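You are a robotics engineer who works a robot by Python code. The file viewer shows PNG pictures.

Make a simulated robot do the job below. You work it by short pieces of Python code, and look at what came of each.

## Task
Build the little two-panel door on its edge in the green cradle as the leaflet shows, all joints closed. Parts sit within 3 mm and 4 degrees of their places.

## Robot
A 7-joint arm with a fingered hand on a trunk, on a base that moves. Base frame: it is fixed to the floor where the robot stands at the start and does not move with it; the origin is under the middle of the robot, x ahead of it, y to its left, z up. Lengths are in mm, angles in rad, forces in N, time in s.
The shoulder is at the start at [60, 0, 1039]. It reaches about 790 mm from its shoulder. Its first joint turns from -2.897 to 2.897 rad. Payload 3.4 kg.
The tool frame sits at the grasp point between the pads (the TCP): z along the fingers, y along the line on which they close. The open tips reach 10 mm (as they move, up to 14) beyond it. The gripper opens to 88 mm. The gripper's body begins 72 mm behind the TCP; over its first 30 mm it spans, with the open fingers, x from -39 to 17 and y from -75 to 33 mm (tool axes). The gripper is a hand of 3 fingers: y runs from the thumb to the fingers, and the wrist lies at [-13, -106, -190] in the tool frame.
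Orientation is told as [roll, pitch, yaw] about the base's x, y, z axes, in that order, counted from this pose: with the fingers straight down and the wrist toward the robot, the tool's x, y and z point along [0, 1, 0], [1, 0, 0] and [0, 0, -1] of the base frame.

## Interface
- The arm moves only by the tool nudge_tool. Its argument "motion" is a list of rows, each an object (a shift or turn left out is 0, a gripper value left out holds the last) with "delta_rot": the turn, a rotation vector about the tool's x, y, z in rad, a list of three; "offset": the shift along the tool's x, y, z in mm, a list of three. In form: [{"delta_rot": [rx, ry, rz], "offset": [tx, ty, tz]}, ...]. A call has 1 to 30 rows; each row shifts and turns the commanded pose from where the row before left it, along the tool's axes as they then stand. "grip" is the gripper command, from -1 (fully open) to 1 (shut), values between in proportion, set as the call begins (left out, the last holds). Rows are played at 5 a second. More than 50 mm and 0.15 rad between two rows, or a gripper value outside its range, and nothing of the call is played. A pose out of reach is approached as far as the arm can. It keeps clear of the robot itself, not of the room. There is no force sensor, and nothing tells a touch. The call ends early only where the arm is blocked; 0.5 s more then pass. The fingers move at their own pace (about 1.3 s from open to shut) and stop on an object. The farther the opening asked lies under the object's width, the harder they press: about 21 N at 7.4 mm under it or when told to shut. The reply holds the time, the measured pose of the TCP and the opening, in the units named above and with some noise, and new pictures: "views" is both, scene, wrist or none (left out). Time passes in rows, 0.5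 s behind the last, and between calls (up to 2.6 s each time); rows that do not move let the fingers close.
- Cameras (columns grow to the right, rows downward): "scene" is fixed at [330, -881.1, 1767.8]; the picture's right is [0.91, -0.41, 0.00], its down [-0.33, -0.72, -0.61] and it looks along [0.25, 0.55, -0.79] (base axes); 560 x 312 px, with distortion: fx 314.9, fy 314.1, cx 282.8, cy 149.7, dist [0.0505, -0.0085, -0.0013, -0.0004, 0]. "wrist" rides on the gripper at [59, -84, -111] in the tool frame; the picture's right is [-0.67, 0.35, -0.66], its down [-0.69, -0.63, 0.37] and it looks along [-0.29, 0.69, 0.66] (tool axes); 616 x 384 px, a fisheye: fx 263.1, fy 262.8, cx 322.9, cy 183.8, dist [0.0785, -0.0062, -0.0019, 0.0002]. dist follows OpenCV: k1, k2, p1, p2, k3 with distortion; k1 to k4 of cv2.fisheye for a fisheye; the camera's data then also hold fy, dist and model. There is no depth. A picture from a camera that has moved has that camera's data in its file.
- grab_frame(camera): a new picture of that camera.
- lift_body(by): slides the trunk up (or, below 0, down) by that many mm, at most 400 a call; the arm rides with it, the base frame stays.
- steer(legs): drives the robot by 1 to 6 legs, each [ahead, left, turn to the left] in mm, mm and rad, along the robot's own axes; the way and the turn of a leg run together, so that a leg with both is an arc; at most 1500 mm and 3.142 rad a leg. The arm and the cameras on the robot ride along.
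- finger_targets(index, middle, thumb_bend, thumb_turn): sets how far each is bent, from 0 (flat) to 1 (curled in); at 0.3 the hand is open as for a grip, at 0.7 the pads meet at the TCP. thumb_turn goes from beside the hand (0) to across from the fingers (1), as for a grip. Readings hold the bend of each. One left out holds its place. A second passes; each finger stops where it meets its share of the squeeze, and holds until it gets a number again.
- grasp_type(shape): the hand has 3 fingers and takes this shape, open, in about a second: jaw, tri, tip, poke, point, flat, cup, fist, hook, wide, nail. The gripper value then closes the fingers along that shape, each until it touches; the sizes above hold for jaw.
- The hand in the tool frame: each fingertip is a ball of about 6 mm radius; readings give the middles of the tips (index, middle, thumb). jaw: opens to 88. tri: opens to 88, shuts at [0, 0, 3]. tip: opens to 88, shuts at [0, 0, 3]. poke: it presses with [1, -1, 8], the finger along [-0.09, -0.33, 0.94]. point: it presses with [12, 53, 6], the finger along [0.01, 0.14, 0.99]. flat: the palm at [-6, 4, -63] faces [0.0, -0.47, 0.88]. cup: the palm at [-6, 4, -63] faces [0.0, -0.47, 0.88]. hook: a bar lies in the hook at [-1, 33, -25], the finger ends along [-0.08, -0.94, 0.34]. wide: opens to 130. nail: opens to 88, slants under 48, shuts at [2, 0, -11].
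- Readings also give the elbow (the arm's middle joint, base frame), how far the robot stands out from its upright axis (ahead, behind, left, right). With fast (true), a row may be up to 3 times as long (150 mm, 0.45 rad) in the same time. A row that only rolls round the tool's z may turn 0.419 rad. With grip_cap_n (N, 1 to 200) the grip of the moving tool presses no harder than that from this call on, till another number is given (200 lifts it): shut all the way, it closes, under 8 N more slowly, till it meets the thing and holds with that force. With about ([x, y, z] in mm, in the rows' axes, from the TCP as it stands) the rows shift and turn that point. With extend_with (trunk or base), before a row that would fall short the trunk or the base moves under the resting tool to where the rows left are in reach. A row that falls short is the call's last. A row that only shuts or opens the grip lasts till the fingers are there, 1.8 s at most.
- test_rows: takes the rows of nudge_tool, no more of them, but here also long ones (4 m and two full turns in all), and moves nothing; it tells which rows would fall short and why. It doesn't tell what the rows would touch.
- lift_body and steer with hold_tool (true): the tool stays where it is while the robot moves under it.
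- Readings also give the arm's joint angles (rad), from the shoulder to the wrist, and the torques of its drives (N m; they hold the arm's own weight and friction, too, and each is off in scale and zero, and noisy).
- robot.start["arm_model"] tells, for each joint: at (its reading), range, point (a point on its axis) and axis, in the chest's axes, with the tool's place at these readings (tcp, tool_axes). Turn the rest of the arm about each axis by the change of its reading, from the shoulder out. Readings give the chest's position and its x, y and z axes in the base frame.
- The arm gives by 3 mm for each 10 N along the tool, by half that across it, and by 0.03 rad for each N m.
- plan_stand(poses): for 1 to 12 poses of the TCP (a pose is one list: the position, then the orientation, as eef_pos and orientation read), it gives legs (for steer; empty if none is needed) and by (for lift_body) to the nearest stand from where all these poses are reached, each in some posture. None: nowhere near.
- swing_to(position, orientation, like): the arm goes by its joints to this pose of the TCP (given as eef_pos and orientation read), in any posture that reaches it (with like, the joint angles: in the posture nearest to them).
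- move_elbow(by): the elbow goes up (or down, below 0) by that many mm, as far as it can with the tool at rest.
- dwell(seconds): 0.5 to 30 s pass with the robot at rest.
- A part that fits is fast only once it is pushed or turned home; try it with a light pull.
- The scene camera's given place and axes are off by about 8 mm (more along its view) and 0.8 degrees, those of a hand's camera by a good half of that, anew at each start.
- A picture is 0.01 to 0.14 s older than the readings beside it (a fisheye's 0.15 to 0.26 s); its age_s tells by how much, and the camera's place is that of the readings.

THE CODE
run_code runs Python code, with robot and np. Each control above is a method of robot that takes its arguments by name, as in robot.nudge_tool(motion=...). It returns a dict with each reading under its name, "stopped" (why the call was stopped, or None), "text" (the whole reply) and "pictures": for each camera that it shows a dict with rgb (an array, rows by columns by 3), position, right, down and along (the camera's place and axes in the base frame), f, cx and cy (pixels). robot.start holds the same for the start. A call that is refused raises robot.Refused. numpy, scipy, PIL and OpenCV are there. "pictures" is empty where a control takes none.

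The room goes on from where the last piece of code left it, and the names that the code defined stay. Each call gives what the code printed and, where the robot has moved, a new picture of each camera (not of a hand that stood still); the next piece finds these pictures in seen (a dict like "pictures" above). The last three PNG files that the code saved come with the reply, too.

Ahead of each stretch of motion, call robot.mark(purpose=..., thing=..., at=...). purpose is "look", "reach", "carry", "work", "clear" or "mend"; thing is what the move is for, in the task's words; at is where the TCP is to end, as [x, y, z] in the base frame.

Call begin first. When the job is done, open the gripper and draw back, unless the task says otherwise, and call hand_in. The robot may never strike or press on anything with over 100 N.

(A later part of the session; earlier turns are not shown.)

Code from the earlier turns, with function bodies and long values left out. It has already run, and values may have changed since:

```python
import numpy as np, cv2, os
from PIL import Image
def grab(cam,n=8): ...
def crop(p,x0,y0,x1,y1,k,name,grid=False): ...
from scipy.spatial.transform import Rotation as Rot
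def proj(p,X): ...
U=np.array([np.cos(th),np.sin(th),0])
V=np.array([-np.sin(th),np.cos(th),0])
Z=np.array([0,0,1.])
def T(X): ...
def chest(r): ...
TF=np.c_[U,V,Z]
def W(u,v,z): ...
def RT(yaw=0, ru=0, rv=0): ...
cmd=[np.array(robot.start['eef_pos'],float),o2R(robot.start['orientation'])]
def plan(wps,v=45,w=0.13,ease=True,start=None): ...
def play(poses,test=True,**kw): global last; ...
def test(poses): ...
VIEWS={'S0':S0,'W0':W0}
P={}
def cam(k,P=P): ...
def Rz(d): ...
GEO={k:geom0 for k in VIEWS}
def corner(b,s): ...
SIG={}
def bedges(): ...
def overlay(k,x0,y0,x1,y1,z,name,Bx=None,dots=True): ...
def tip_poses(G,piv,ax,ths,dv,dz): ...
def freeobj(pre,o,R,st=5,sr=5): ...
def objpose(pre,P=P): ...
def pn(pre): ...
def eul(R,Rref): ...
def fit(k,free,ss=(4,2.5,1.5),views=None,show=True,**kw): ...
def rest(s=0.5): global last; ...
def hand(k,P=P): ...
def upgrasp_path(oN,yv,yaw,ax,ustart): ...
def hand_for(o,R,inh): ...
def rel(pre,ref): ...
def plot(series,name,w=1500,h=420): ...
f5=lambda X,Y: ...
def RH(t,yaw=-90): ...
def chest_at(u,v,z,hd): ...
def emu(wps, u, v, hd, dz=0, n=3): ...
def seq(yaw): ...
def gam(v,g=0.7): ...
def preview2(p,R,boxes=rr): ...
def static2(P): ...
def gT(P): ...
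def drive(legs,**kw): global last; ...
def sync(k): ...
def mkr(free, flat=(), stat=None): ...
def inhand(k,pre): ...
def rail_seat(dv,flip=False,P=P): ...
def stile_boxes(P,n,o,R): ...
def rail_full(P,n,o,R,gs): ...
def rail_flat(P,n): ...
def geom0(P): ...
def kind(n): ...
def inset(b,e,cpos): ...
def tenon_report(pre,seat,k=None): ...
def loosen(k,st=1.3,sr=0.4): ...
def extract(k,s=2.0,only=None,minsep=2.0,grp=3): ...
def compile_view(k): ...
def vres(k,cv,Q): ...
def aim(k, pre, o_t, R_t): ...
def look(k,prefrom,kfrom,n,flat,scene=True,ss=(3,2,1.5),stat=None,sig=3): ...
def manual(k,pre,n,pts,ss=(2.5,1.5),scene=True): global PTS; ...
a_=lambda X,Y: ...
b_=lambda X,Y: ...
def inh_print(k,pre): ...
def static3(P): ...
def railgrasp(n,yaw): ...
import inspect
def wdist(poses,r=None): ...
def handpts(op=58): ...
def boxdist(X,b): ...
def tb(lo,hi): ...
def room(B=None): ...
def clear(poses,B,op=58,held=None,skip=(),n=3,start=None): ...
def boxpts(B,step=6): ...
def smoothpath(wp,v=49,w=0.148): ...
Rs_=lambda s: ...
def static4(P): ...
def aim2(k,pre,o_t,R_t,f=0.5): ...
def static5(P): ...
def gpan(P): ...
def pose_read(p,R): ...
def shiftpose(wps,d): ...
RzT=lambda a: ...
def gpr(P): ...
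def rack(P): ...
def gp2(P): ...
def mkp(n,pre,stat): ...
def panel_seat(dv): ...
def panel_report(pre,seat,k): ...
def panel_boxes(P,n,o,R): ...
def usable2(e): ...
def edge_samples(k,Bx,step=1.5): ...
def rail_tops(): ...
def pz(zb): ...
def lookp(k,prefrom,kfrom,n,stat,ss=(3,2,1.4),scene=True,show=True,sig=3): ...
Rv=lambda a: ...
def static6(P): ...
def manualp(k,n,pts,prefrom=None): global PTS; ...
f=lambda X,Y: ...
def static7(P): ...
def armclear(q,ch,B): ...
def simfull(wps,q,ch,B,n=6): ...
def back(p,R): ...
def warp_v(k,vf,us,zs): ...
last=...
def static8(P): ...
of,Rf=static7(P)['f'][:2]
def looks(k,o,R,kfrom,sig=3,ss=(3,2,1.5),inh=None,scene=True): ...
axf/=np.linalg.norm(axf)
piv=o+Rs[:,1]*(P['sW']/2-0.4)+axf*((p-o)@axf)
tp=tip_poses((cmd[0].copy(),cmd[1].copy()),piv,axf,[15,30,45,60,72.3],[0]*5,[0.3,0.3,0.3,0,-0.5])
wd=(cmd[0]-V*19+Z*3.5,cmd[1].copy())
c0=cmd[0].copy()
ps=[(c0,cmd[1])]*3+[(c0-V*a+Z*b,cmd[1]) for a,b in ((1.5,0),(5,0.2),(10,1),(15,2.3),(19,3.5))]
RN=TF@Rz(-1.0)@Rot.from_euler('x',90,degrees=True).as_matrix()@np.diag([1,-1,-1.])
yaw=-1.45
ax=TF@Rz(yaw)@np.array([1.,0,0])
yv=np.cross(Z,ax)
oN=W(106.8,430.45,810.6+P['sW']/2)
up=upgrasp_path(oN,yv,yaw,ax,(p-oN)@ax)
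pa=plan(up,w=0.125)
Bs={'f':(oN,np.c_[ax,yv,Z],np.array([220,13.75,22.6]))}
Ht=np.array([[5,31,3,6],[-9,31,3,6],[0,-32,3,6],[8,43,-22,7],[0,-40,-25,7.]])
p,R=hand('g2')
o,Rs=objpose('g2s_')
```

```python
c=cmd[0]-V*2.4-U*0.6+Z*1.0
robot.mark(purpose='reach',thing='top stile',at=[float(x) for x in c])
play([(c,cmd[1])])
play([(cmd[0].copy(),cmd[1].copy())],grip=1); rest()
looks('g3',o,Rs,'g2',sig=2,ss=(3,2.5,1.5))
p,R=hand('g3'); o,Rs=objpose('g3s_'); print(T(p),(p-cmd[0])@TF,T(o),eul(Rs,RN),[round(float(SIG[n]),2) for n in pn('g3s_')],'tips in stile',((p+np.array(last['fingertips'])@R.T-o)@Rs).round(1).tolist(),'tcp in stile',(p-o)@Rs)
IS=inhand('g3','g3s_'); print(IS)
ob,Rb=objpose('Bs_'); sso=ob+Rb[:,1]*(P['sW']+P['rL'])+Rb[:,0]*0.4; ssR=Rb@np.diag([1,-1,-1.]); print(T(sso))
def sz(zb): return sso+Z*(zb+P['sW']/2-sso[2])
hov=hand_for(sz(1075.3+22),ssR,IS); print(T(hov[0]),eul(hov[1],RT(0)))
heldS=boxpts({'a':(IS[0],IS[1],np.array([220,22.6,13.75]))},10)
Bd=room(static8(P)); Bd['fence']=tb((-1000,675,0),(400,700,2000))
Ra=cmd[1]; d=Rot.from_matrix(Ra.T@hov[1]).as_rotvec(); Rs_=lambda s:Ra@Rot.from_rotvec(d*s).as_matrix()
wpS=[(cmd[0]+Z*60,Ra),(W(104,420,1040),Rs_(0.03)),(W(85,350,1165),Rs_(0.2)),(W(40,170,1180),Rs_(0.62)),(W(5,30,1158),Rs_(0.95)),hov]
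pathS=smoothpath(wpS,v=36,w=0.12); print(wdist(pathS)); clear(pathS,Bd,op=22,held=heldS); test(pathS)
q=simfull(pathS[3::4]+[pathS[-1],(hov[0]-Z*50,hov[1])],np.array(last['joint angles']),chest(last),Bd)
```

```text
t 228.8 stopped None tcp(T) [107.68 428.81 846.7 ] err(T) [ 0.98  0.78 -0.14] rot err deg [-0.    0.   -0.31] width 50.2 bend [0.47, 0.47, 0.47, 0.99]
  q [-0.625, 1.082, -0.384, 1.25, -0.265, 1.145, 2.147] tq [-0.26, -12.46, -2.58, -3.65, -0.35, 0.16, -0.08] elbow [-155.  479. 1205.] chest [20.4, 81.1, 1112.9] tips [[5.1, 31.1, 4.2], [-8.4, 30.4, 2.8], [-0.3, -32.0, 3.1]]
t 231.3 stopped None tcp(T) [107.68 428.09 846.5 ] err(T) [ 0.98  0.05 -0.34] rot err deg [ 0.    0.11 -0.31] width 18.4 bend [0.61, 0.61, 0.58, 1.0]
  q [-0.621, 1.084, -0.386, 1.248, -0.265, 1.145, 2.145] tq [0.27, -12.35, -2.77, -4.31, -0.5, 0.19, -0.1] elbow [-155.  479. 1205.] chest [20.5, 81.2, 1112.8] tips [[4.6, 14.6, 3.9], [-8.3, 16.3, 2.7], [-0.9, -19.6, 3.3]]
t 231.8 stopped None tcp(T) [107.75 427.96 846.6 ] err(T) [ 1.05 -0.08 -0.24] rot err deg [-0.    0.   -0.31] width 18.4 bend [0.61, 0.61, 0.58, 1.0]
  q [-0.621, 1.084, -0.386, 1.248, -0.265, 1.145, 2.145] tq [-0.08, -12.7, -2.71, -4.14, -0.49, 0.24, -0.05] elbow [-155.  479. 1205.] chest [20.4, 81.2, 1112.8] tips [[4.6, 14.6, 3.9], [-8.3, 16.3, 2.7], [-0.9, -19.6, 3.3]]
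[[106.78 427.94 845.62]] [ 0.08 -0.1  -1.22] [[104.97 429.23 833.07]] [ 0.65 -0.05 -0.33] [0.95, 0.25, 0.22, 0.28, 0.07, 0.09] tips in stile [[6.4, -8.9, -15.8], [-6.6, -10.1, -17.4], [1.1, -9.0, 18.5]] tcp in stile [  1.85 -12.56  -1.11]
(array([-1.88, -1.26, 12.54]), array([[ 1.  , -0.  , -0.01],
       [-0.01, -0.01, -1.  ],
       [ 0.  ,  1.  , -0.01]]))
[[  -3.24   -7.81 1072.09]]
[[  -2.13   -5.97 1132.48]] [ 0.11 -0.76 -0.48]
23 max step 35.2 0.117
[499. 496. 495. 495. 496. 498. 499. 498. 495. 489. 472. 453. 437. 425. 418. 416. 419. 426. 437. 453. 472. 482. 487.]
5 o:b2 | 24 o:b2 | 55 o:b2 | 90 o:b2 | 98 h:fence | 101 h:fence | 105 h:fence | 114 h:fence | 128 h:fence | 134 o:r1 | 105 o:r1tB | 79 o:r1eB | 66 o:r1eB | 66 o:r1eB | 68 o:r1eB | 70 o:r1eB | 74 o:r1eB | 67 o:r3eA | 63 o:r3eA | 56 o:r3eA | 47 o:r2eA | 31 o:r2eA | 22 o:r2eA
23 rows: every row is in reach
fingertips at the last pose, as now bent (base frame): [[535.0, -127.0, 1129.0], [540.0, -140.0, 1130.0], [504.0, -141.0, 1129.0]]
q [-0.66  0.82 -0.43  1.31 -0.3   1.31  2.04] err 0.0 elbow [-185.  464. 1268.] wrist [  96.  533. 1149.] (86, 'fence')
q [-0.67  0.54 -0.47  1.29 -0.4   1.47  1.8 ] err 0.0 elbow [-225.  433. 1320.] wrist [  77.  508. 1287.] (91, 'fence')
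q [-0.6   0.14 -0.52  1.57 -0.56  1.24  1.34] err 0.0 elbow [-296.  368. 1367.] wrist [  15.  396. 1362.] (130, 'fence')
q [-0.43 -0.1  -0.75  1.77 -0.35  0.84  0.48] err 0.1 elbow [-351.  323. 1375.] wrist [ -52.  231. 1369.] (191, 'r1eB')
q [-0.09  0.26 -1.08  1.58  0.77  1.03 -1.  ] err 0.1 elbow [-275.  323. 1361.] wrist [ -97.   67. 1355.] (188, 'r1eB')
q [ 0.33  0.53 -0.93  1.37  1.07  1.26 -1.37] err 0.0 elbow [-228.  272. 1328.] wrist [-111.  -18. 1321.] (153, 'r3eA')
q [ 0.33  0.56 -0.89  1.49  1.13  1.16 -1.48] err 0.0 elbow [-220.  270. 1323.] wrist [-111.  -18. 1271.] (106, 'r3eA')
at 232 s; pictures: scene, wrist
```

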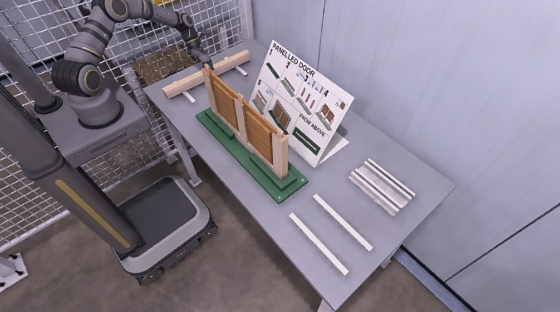

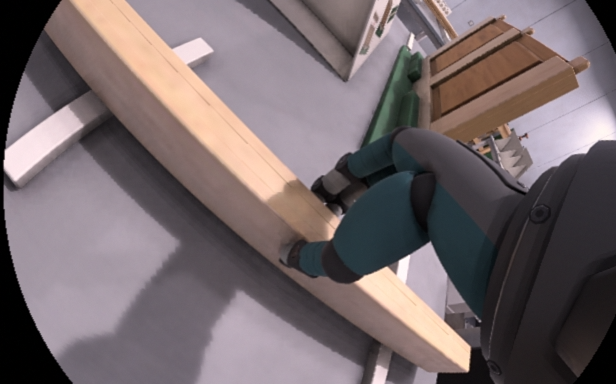

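```python
hov=(hov[0]+Z*3,hov[1]); wpS[-1]=hov
pathS=smoothpath(wpS,v=32,w=0.11)
robot.mark(purpose='carry',thing='top stile',at=[float(x) for x in hov[0]])
play(pathS); rest(1.0)
looks('g4',None,None,'g3',sig=3,ss=(5,3,2,1.5),inh=IS)
def stile_report(k):
    o,R=objpose(k+'s_'); p,Rh=hand(k); ob,Rb=objpose('Bs_')
    f=lambda X:np.r_[(X-ob)@Rb[:,2],(X-ob)@Rb[:,0],X[2]].round(1)
    print('mouths (du,dv,z) L',f(o+R@[197.3,P['sW']/2,0]),'M',f(o+R@[0,P['sW']/2,0]),'R',f(o+R@[-197.3,P['sW']/2,0]),'rot',eul(R,ssR),'sig',[round(float(SIG[n]),2) for n in pn(k+'s_')])
    I_=inhand(k,k+'s_'); print('  tips in stile',((p+np.array(VIEWS[k]['r']['fingertips'])@Rh.T-o)@R).round(1).tolist(),'hand-cmd',(p-cmd[0])@TF,eul(Rh,cmd[1]),'in hand',I_[0],np.degrees(Rot.from_matrix(I_[1]@IS[1].T).as_rotvec()))
stile_report('g4')
overlay('g4',0,0,616,384,2,'o.png'); overlay('Sg4',170,20,330,200,6,'b.png')
```

```text
25 max step 31.7 0.109
t 237.9 stopped None tcp(T) [  -0.05   -5.51 1135.5 ] err(T) [2.09 0.46 0.02] rot err deg [ 0.12  0.47 -0.18] width 18.2 bend [0.61, 0.61, 0.58, 1.0]
  q [0.374, 0.496, -0.843, 1.358, 1.004, 1.236, -1.325] tq [-0.47, -10.07, -2.6, -5.49, 0.68, -0.13, -0.02] elbow [-235.  269. 1334.] chest [20.8, 79.5, 1113.1] tips [[5.3, 14.7, 3.0], [-8.8, 14.8, 2.6], [0.2, -18.9, 2.8]]
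t 238.9 stopped None tcp(T) [  -0.1   -5.7 1135.3] err(T) [ 2.03  0.27 -0.18] rot err deg [ 0.12  0.47 -0.18] width 18.2 bend [0.61, 0.61, 0.58, 1.0]
  q [0.374, 0.496, -0.843, 1.358, 1.004, 1.236, -1.325] tq [-0.24, -9.76, -2.45, -5.72, 0.71, -0.09, -0.05] elbow [-232.  271. 1330.] chest [20.9, 79.4, 1113.1] tips [[5.3, 14.7, 3.0], [-8.8, 14.8, 2.6], [0.2, -18.9, 2.8]]
mouths (du,dv,z) L [   0.2  197.5 1101.8] M [  -1.6    0.2 1099.9] R [  -3.4 -197.1 1098. ] rot [ 0.56  0.19 -0.52] sig [0.55, 0.35, 0.25, 0.32, 0.08, 0.1]
  tips in stile [[8.9, -8.1, -17.9], [-5.2, -8.6, -18.0], [3.7, -7.9, 15.7]] hand-cmd [ 0.54  1.15 -2.03] [ 0.03  0.11 -0.05] in hand [-3.49 -3.31 10.91] [0.08 0.53 0.48]
at 239 s; pictures: scene, wrist, o.png, b.png
```

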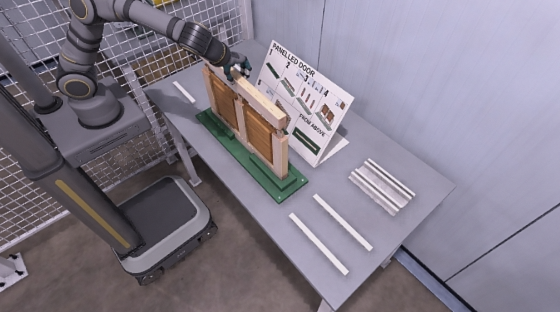

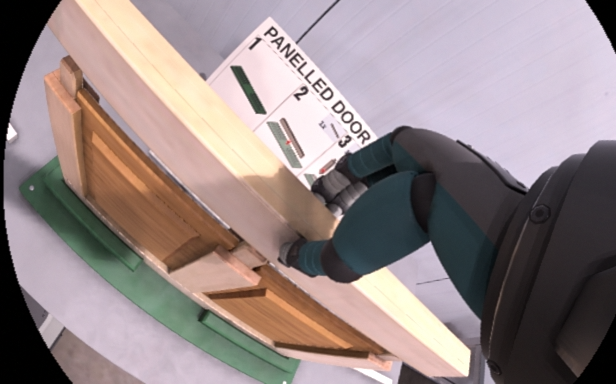

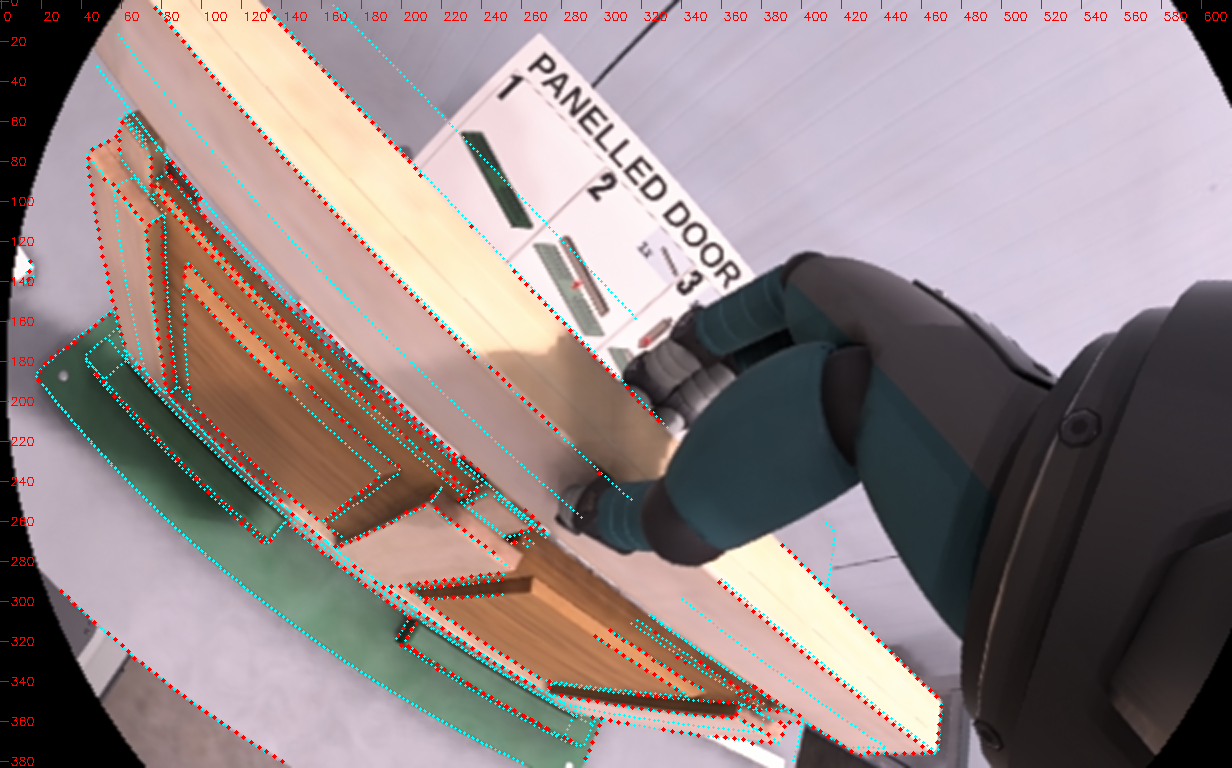

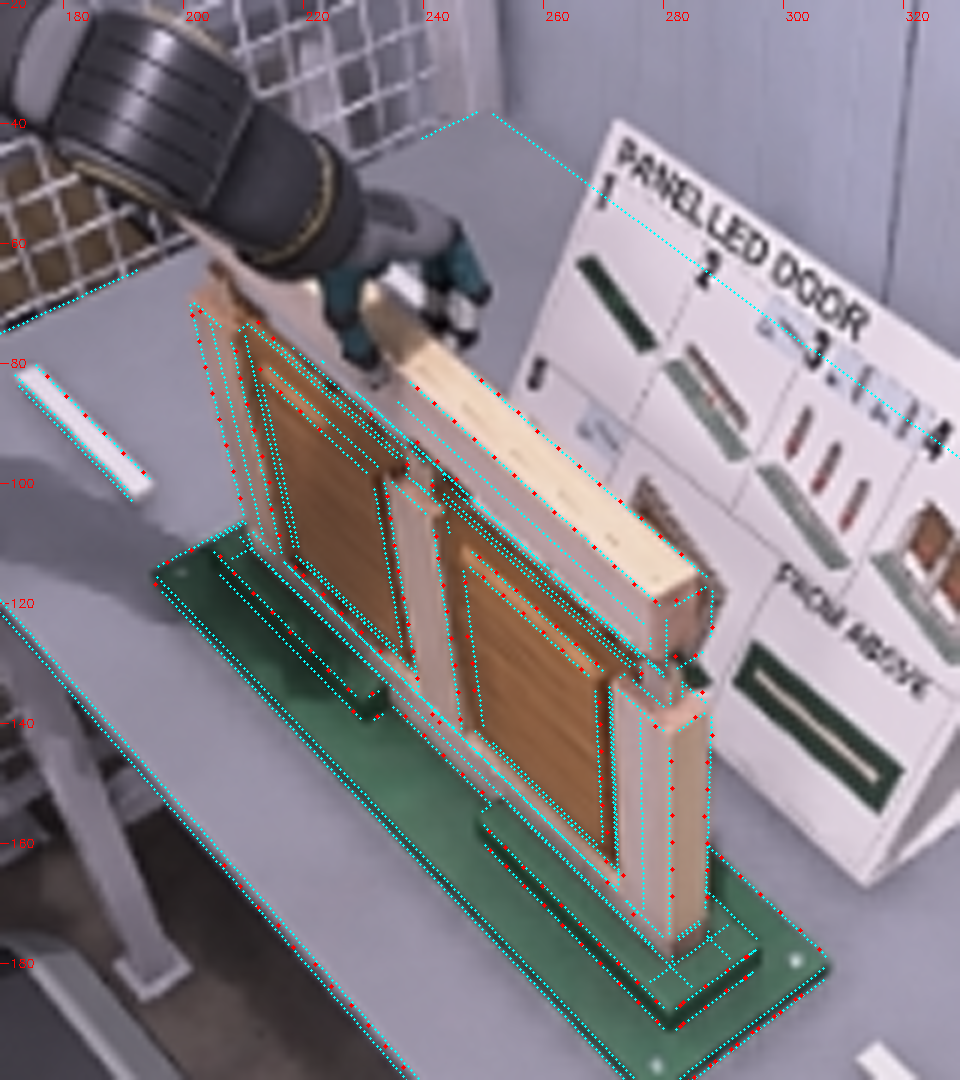

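```python
def refit_s(k,pos=(-1.9,-2.1,12.4),st=(1.5,0.15,0.15),ss=(2,1.5)):
    pre=k+'s_'; p,Rh=hand(k); o,R=objpose(pre)
    freeobj(pre,p+Rh@np.array(pos),R,st,(1.5,2,2))
    return fit(k,pn(pre),views=[k,'S'+k],ss=ss,minsep=1.5,show=False)
det=refit_s('g4'); stile_report('g4'); print([d for d in det if d[1]=='f'])
for pre in ('R1_','R2_','R3_'): freeobj(pre,*objpose(pre),(0.3,0.6,0.5),(1.0,0.5,0.5))
det=fit('g4',pn('R1_')+pn('R2_')+pn('R3_')+pn('g4_')+pn('f7_')+pn('g2_'),views=['g4','Sg4','f7','g2','Sf5'],ss=(1.5,),minsep=1.5,show=False)
tops=rail_tops(); det=refit_s('g4'); stile_report('g4')
overlay('g4',20,0,300,300,4,'o.png'); overlay('g4',260,240,490,384,5,'a.png')
```

```text
mouths (du,dv,z) L [   1.8  196.8 1099.3] M [  -0.8   -0.5 1098.5] R [  -3.5 -197.7 1097.7] rot [ 0.25  0.79 -0.76] sig [0.56, 0.12, 0.09, 0.26, 0.05, 0.07]
  tips in stile [[9.4, -9.7, -16.7], [-4.7, -10.1, -16.9], [4.1, -9.1, 16.9]] hand-cmd [ 0.54  1.15 -2.03] [ 0.03  0.11 -0.05] in hand [-4.01 -2.28 12.3 ] [0.68 0.21 0.72]
[('g4', 'f', (-1, -1, -1), (1, -1, -1), 73, 0.29, 0.18), ('g4', 'f', (-1, -1, 1), (1, -1, 1), 83, -0.95, 0.35), ('g4', 'f', (-1, -1, 1), (1, -1, 1), 2, -0.26, 0.06), ('g4', 'f', (-1, 1, 1), (1, 1, 1), 54, -0.55, 0.72), ('g4', 'f', (-1, -1, 1), (-1, 1, 1), 9, -0.21, 0.38), ('g4', 'f', (-1, -1, -1), (-1, -1, 1), 5, -0.01, 0.1), ('Sg4', 'f', (-1, -1, -1), (1, -1, -1), 11, 0.18, 0.11), ('Sg4', 'f', (-1, -1, 1), (1, -1, 1), 1, -0.17, 0.0), ('Sg4', 'f', (-1, -1, 1), (1, -1, 1), 12, 0.03, 0.08), ('Sg4', 'f', (-1, 1, 1), (1, 1, 1), 5, 0.43, 0.82), ('Sg4', 'f', (-1, -1, -1), (-1, 1, -1), 1, -0.19, 0.0), ('Sg4', 'f', (-1, -1, 1), (-1, 1, 1), 1, -1.09, 0.0), ('Sg4', 'f', (-1, -1, -1), (-1, -1, 1), 1, 0.11, 0.0), ('Sg4', 'f', (-1, 1, -1), (-1, 1, 1), 1, 0.47, 0.0)]
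R1_ top (du,dv,z) [  -0.5  197.3 1049.6] bottom [  0.1 197.6 860.1] yaw -0.7 sig [0.18, 0.36, 0.18, 0.2, 0.12, 0.23]
R3_ top (du,dv,z) [   0.2    1.  1048.8] bottom [  0.3   0.6 859.4] yaw -0.0 sig [0.24, 0.18, 0.11, 0.26, 0.08, 0.13]
R2_ top (du,dv,z) [  -0.4 -196.9 1049.3] bottom [   0.4 -197.2  859.8] yaw -0.6 sig [0.22, 0.26, 0.13, 0.26, 0.09, 0.19]
mouths (du,dv,z) L [   2.   197.3 1099.2] M [  -0.7   -0.  1098.5] R [  -3.4 -197.3 1097.8] rot [ 0.21  0.74 -0.78] sig [0.52, 0.12, 0.1, 0.27, 0.05, 0.07]
  tips in stile [[9.2, -9.7, -16.7], [-4.9, -10.1, -16.9], [3.9, -9.1, 16.9]] hand-cmd [ 0.6   1.43 -2.08] [-0.    0.12 -0.04] in hand [-3.81 -2.26 12.29] [0.62 0.2  0.74]
at 239 s; pictures: o.png, a.png
```

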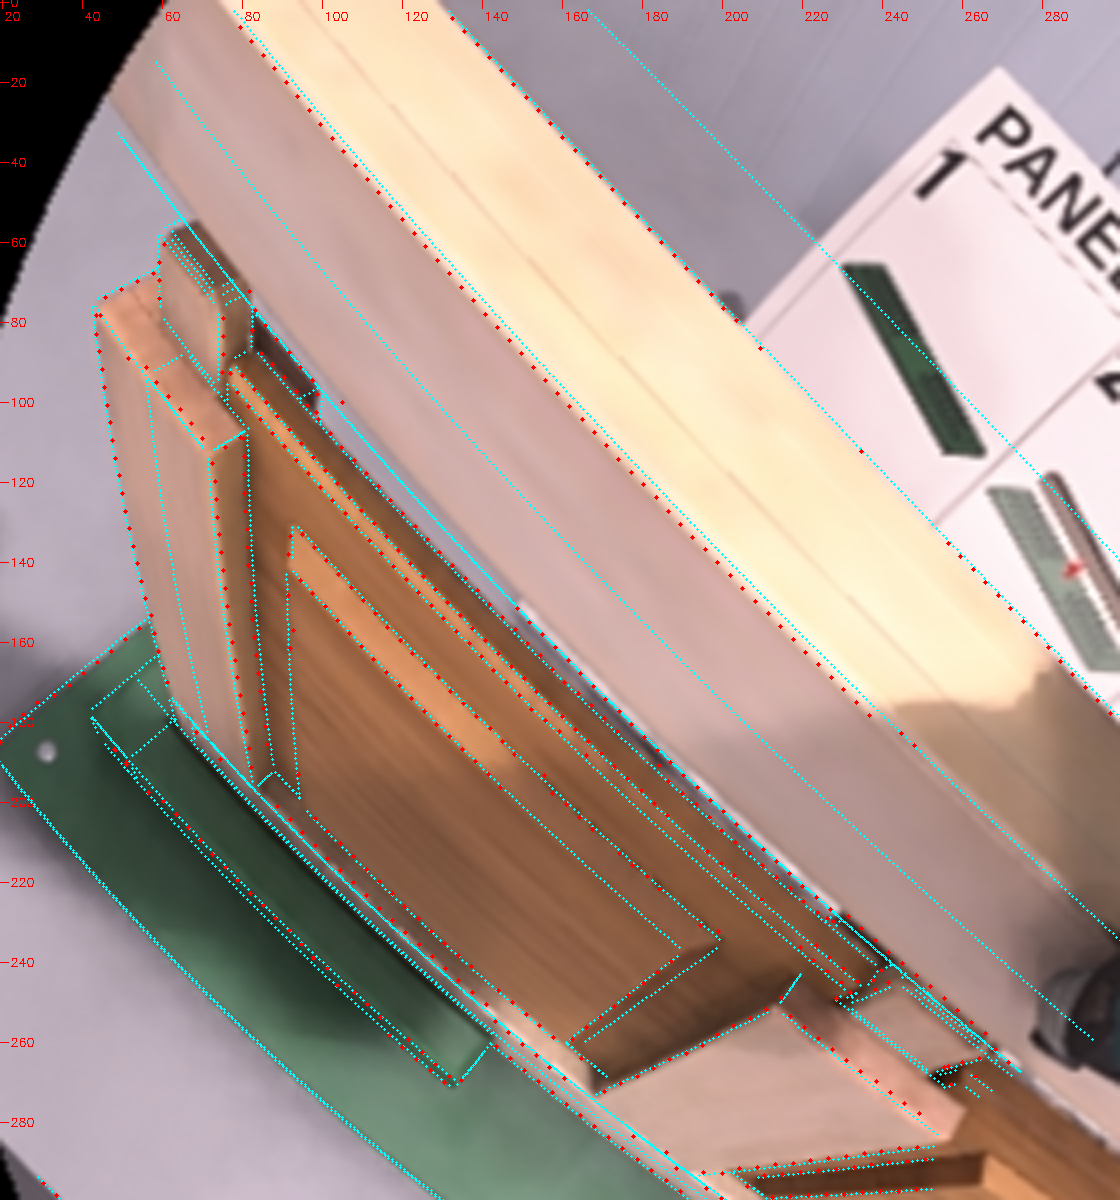

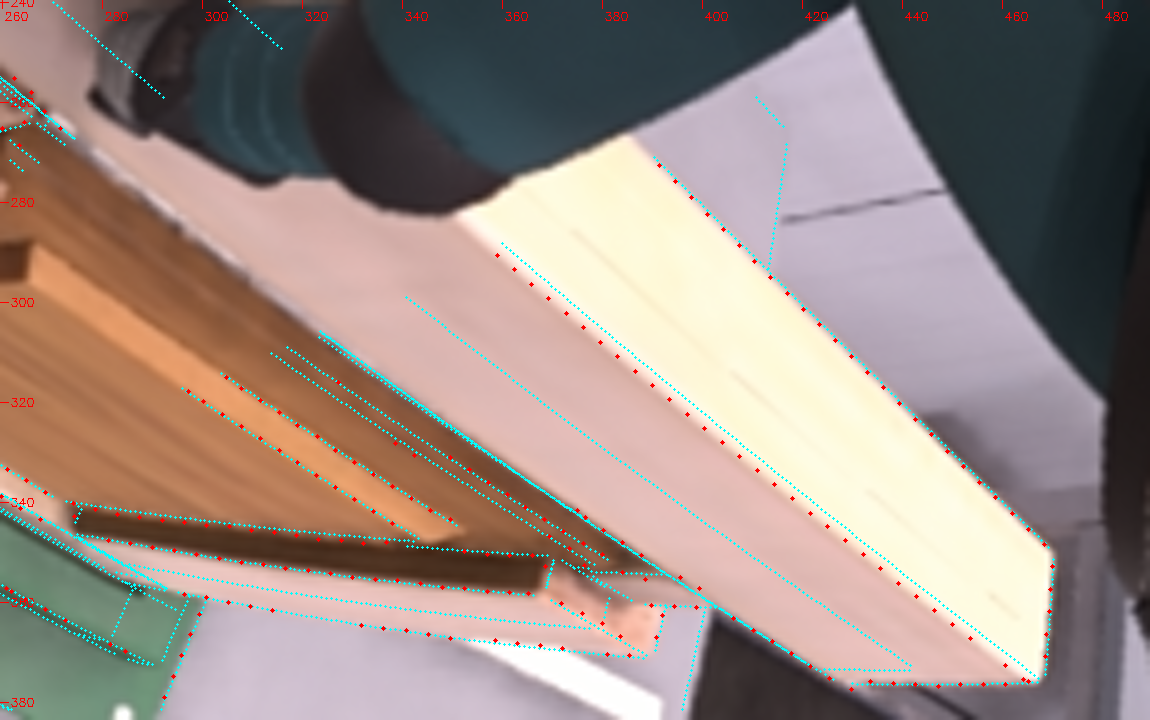

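```python
src=inspect.getsource(extract).replace('L[0]*1.2<L[1]','L[0]*RAT<L[1]').replace('L[1]*1.2<L[0]','L[1]*RAT<L[0]'); RAT=1.08; exec(src,globals())
for k in ('g3','g4'):
    pre=k+'s_'; freeobj(pre,*objpose(pre),3,3)
    det=fit(k,pn(pre)+pn(k+'_'),views=[k,'S'+k],ss=(1.8,1.4),minsep=1.5,show=False); print([d[2:] for d in det if d[1]=='f' and d[0]==k])
    if k=='g3': o,Rs=objpose(pre); print(T(o),eul(Rs,RN),inhand(k,pre)[0])
stile_report('g4')
det=refit_s('g4',st=(1.5,0.3,0.3)); stile_report('g4'); print([d[2:] for d in det if d[1]=='f' and d[0]=='g4'])
```

```text
[((-1, -1, -1), (1, -1, -1), 86, 0.01, 0.2), ((-1, -1, 1), (1, -1, 1), 104, 0.0, 0.34), ((-1, 1, 1), (1, 1, 1), 99, -0.01, 0.16), ((-1, -1, 1), (-1, 1, 1), 9, -0.04, 0.1), ((-1, -1, -1), (-1, -1, 1), 5, -0.01, 0.04)]
[[105.75 429.44 833.23]] [ 0.66 -0.04 -0.33] [-0.99 -1.31 12.47]
[((-1, -1, -1), (1, -1, -1), 75, 0.07, 0.16), ((-1, -1, 1), (1, -1, 1), 88, -0.19, 0.48), ((-1, -1, 1), (1, -1, 1), 1, 0.88, 0.0), ((-1, -1, 1), (1, -1, 1), 9, 0.3, 0.11), ((-1, 1, 1), (1, 1, 1), 44, -0.05, 0.27), ((-1, -1, 1), (-1, 1, 1), 8, -0.1, 0.22), ((-1, -1, -1), (-1, -1, 1), 5, 0.05, 0.06)]
mouths (du,dv,z) L [  -0.1  197.5 1102.1] M [  -1.7    0.3 1100. ] R [  -3.3 -197.  1098. ] rot [ 0.6   0.24 -0.46] sig [0.55, 0.34, 0.24, 0.32, 0.07, 0.1]
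  tips in stile [[9.0, -8.0, -18.0], [-5.1, -8.5, -18.1], [3.8, -7.8, 15.6]] hand-cmd [ 0.56  1.33 -1.97] [ 0.03  0.11 -0.01] in hand [-3.59 -3.41 10.82] [0.13 0.56 0.46]
mouths (du,dv,z) L [   1.3  197.3 1100. ] M [  -1.     0.1 1098.9] R [  -3.4 -197.2 1097.8] rot [ 0.32  0.69 -0.68] sig [0.53, 0.2, 0.15, 0.28, 0.06, 0.08]
  tips in stile [[9.1, -9.3, -17.0], [-5.0, -9.8, -17.2], [3.8, -8.8, 16.6]] hand-cmd [ 0.56  1.33 -1.97] [ 0.03  0.11 -0.01] in hand [-3.69 -2.55 11.95] [0.59 0.28 0.67]
[((-1, -1, -1), (1, -1, -1), 73, 0.25, 0.16), ((-1, -1, 1), (1, -1, 1), 87, -0.82, 0.38), ((-1, -1, 1), (1, -1, 1), 2, 0.33, 0.0), ((-1, -1, 1), (1, -1, 1), 3, -0.19, 0.07), ((-1, 1, 1), (1, 1, 1), 53, -0.43, 0.7), ((-1, -1, 1), (-1, 1, 1), 9, -0.18, 0.38), ((-1, -1, -1), (-1, -1, 1), 5, 0.0, 0.09)]
at 239 s; pictures: none, as the robot has not moved
```

```python
src2=src.replace("pts.setdefault(cls[j],[]).append(mid+d*nn)","pm=prof[sl].mean(0).max(1); sa,sb=pm[max(0,m-20)],pm[min(len(pm)-1,m+20)]; d+=BLOOM*(np.clip((sb-246)/7,0,1)-np.clip((sa-246)/7,0,1))*(e['n']=='f'); pts.setdefault(cls[j],[]).append(mid+d*nn)")
exec(src2,globals())
k='g4'; pre='g4s_'
for BLOOM in (0.0,0.3,0.6,0.9):
    freeobj(pre,*objpose(pre),3,3)
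    det=fit(k,pn(pre),views=[k,'S'+k],ss=(1.8,1.4),minsep=1.5,show=False); print(BLOOM,[d[4:] for d in det if d[1]=='f' and d[0]==k]); stile_report(k)
print(VIEWS['g4']['rgb'][[20,100,160,300,350],[120,200,250,390,450]])
```

```text
0.0 [(75, 0.06, 0.16), (88, -0.18, 0.48), (9, 0.31, 0.11), (44, -0.05, 0.28), (8, -0.1, 0.22), (5, 0.05, 0.06)]
mouths (du,dv,z) L [  -0.1  197.6 1102.1] M [  -1.7    0.3 1100. ] R [  -3.3 -197.  1098. ] rot [ 0.6   0.22 -0.46] sig [0.55, 0.32, 0.24, 0.32, 0.07, 0.1]
  tips in stile [[9.0, -8.0, -18.0], [-5.1, -8.5, -18.1], [3.8, -7.7, 15.6]] hand-cmd [ 0.56  1.33 -1.97] [ 0.03  0.11 -0.01] in hand [-3.59 -3.42 10.81] [0.12 0.57 0.45]
0.3 [(77, -0.02, 0.18), (87, -0.14, 0.38), (1, 0.7, 0.0), (9, 0.09, 0.1), (47, -0.05, 0.26), (9, -0.17, 0.4), (5, 0.06, 0.08)]
mouths (du,dv,z) L [   0.2  197.7 1101.5] M [  -1.6    0.4 1099.6] R [  -3.4 -196.9 1097.7] rot [ 0.56  0.5  -0.52] sig [0.55, 0.32, 0.24, 0.32, 0.07, 0.1]
  tips in stile [[8.8, -8.5, -17.7], [-5.3, -9.0, -17.8], [3.7, -8.1, 15.9]] hand-cmd [ 0.56  1.33 -1.97] [ 0.03  0.11 -0.01] in hand [-3.45 -3.19 11.22] [0.4  0.52 0.52]
0.6 [(76, -0.13, 0.34), (86, -0.08, 0.32), (2, 0.52, 0.0), (5, -0.01, 0.06), (49, -0.05, 0.28), (9, -0.26, 0.42), (5, 0.07, 0.1)]
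mouths (du,dv,z) L [   0.4  197.4 1101.1] M [  -1.5    0.1 1099.2] R [  -3.4 -197.2 1097.3] rot [ 0.55  0.77 -0.55] sig [0.59, 0.33, 0.24, 0.32, 0.08, 0.1]
  tips in stile [[9.2, -9.0, -17.4], [-4.9, -9.5, -17.5], [4.0, -8.4, 16.2]] hand-cmd [ 0.56  1.33 -1.97] [ 0.03  0.11 -0.01] in hand [-3.75 -2.93 11.66] [0.67 0.51 0.54]
0.9 [(76, -0.32, 0.52), (87, 0.03, 0.32), (2, 0.36, 0.01), (3, -0.16, 0.05), (50, -0.06, 0.3), (9, -0.37, 0.44), (5, 0.08, 0.12)]
mouths (du,dv,z) L [   0.8  197.7 1100.4] M [  -1.3    0.5 1098.8] R [  -3.4 -196.8 1097.2] rot [ 0.48  1.03 -0.61] sig [0.56, 0.34, 0.25, 0.32, 0.08, 0.1]
  tips in stile [[8.8, -9.5, -17.1], [-5.3, -10.0, -17.2], [3.5, -8.8, 16.5]] hand-cmd [ 0.56  1.33 -1.97] [ 0.03  0.11 -0.01] in hand [-3.35 -2.69 12.07] [0.92 0.44 0.6 ]
[[254.5 231.7 194.6]
 [254.7 235.9 202.7]
 [254.9 245.5 212.9]
 [251.6 241.5 207.2]
 [254.7 251.3 226.6]]
at 239 s; pictures: none, as the robot has not moved
```

```python
BLOOM=0.7; k='g4'; pre='g4s_'; freeobj(pre,*objpose(pre),3,3); fit(k,pn(pre),views=[k,'S'+k],ss=(1.8,1.4),minsep=1.5,show=False)
h=aim2('g4','g4s_',sz(1078.5)-U*0.2-V*0.4,ssR,f=0.7); print((h[0]-cmd[0])@TF,eul(h[1],cmd[1]))
robot.mark(purpose='carry',thing='top stile',at=[float(x) for x in h[0]])
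play(plan([(h[0]+Z*8,h[1]),h],v=4,w=0.01)); rest(0.8)
looks('g5',None,None,'g4',sig=3,ss=(3,2,1.5),inh=inhand('g4','g4s_'))
stile_report('g5')
overlay('g5',20,0,500,384,2.5,'o.png'); overlay('Sg5',255,95,305,165,14,'b.png')
```

```text
hand-cmd [ 0.56  1.33 -1.97] [ 0.03  0.11 -0.01]
[  0.84   0.29 -21.15] [-0.51 -0.84  0.58]
t 240.8 stopped None tcp(T) [   0.08   -4.71 1113.9 ] err(T) [0.98 0.04 0.95] rot err deg [-0.09  0.18 -0.18] width 18.2 bend [0.62, 0.61, 0.58, 1.0]
  q [0.372, 0.489, -0.82, 1.438, 1.031, 1.173, -1.401] tq [0.24, -9.28, -2.29, -6.11, 0.78, -0.01, -0.07] elbow [-238.  268. 1333.] chest [20.9, 79.4, 1113.1] tips [[5.3, 14.7, 3.0], [-8.8, 14.8, 2.6], [0.2, -18.9, 2.8]]
t 241.6 stopped None tcp(T) [   0.15   -4.84 1114.  ] err(T) [ 1.05 -0.09  1.05] rot err deg [-0.09  0.18 -0.18] width 18.2 bend [0.62, 0.61, 0.58, 1.0]
  q [0.372, 0.489, -0.82, 1.438, 1.031, 1.175, -1.401] tq [-0.14, -9.71, -2.39, -5.82, 0.74, -0.06, -0.04] elbow [-238.  268. 1333.] chest [20.9, 79.4, 1113.1] tips [[5.3, 14.7, 3.0], [-8.8, 14.8, 2.6], [0.2, -18.9, 2.8]]
mouths (du,dv,z) L [   0.7  199.4 1074.6] M [   1.3    2.1 1076.4] R [   1.9 -195.2 1078.1] rot [-0.5  -0.91  0.17] sig [0.75, 0.35, 0.25, 0.32, 0.08, 0.11]
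  tips in stile [[7.2, -10.7, -15.7], [-6.9, -11.1, -15.8], [2.1, -10.5, 17.9]] hand-cmd [-0.71  0.8  -0.43] [ 0.   -0.08  0.03] in hand [-1.91 -1.09 13.53] [-0.09 -0.03  0.43]
at 242 s; pictures: scene, wrist, o.png, b.png
```

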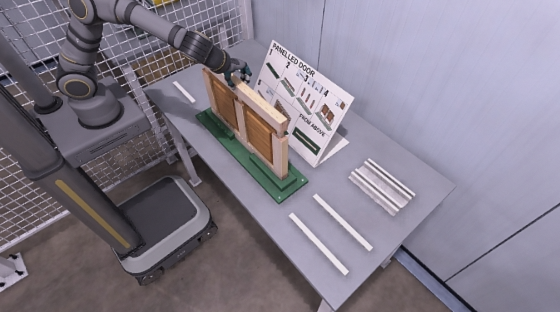

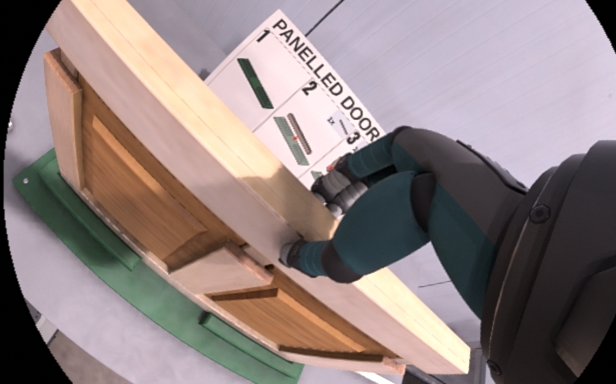

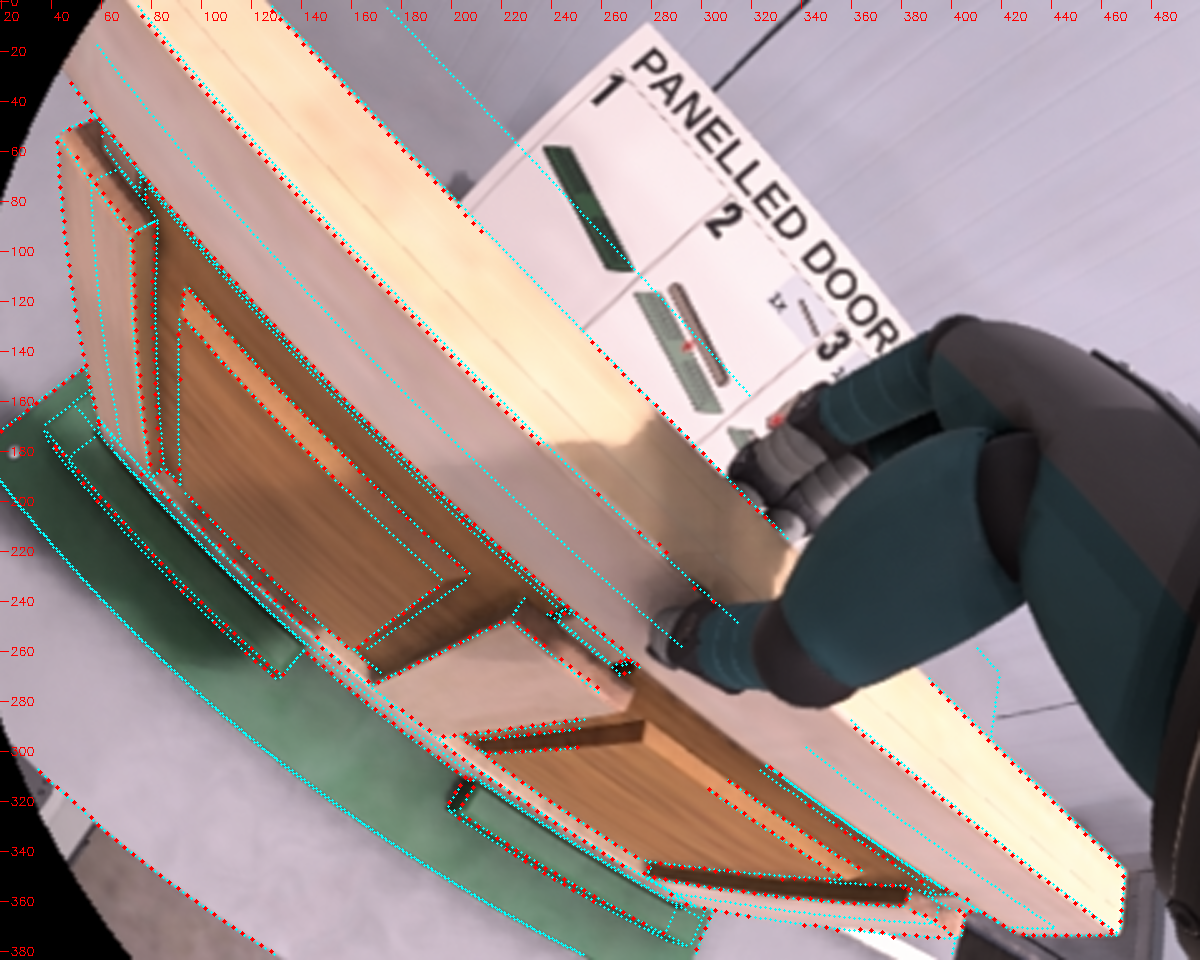

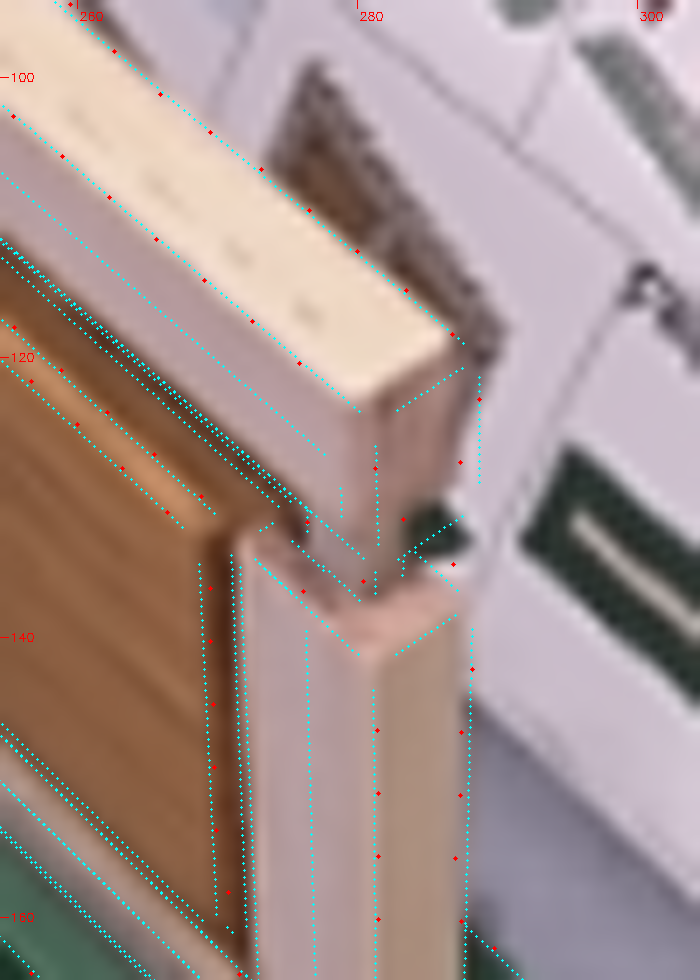

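```python
s,_=grab('scene',30); VIEWS['Sg5']['rgb']=s['rgb']; VIEWS['Sg5'].pop('spl',None)
ims=[]
for k in ('Sf5','Sg4','Sg5'):
    overlay(k,266,108,296,150,13,'t.png',dots=False); a=np.array(Image.open('t.png')); b=crop(VIEWS[k],266,108,296,150,13,'t.png',10); ims.append(np.vstack([b,a]))
Image.fromarray(np.hstack(ims)).save('t.png')
c=cam('Sg5'); X=W(-3,-228,1075); print([(proj(c,np.array([X+d*10]))-proj(c,X[None])).round(2) for d in (U,V,Z)])
```

```text
[array([[ 2.6 , -1.71]]), array([[-2.26, -2.  ]]), array([[ 0.04, -2.25]])]
at 242 s; pictures: t.png
```

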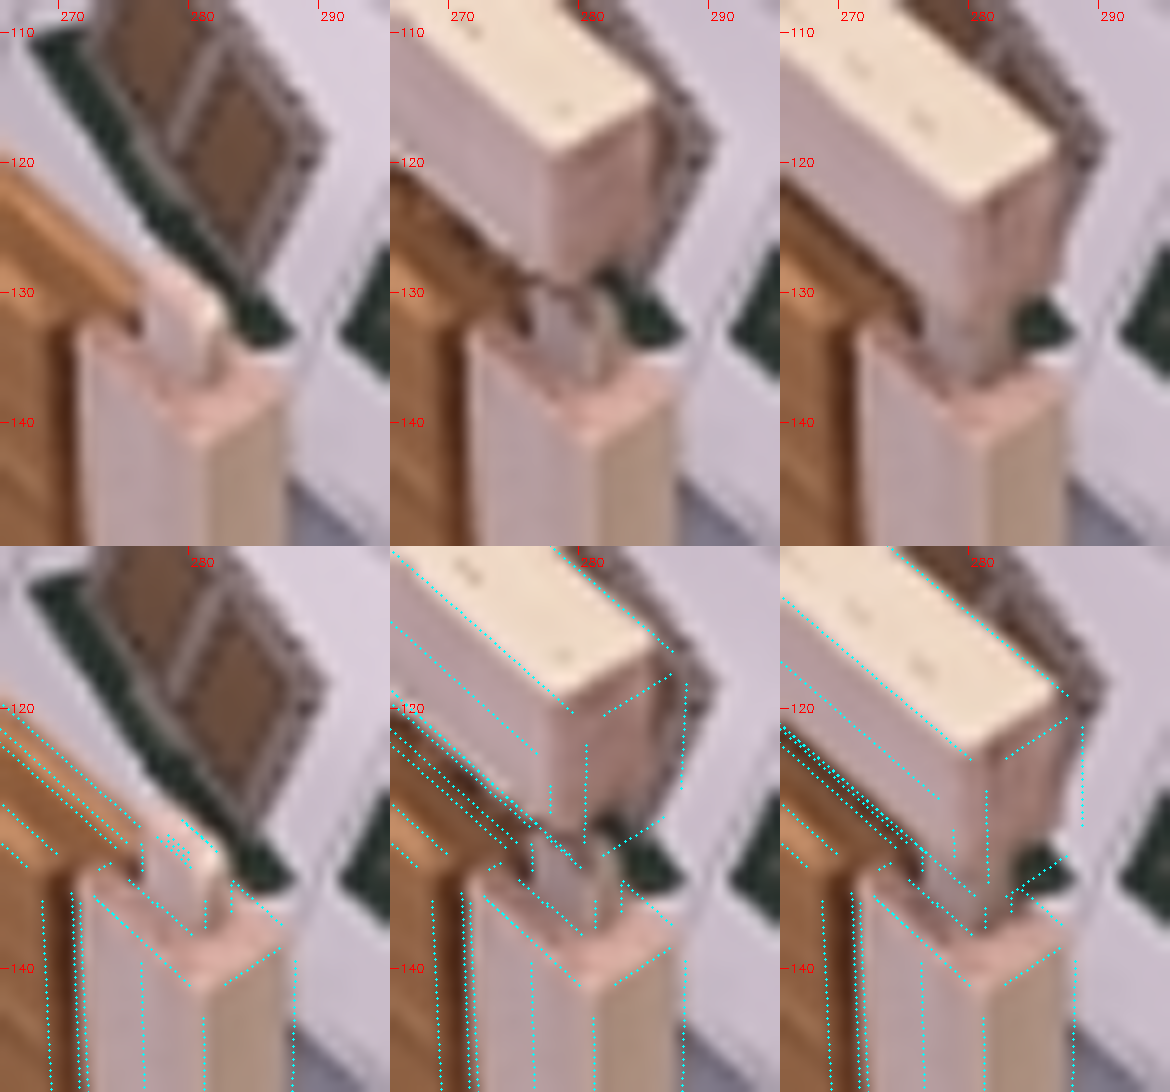

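```python
ims=[]
for k in ('Sf5','Sg3'):
    row=[]
    for box_ in ((152,78,180,104),(228,42,256,68)):
        overlay(k,*box_,10,'t.png',dots=False,Bx={'f':GEO[k](P)['f']}) 
        c=cam(k); b=GEO[k](P)['f']; im=crop(VIEWS[k],*box_,20,'t.png',10)
        for ax,sA,sB in bedges():
            a_=b[1].T@(c['position']-b[0]); oth=[i for i in range(3) if i!=ax]
            if not any(sA[i]*a_[i]>b[2][i] for i in oth): continue
            uv=proj(c,corner(b,sA)+np.outer(np.linspace(0,1,400 if ax==0 else 20),corner(b,sB)-corner(b,sA)))
            for q in uv: cv2.circle(im,tuple((((q-box_[:2])+0.5)*20-0.5).round().astype(int).tolist()),1,(0,255,255),-1)
        row.append(im)
    ims.append(np.hstack(row))
Image.fromarray(np.vstack(ims)).save('t.png')
crop(VIEWS['Sg5'],195,50,235,95,20,'a.png',10)
```

```text
at 242 s; pictures: t.png, a.png
```

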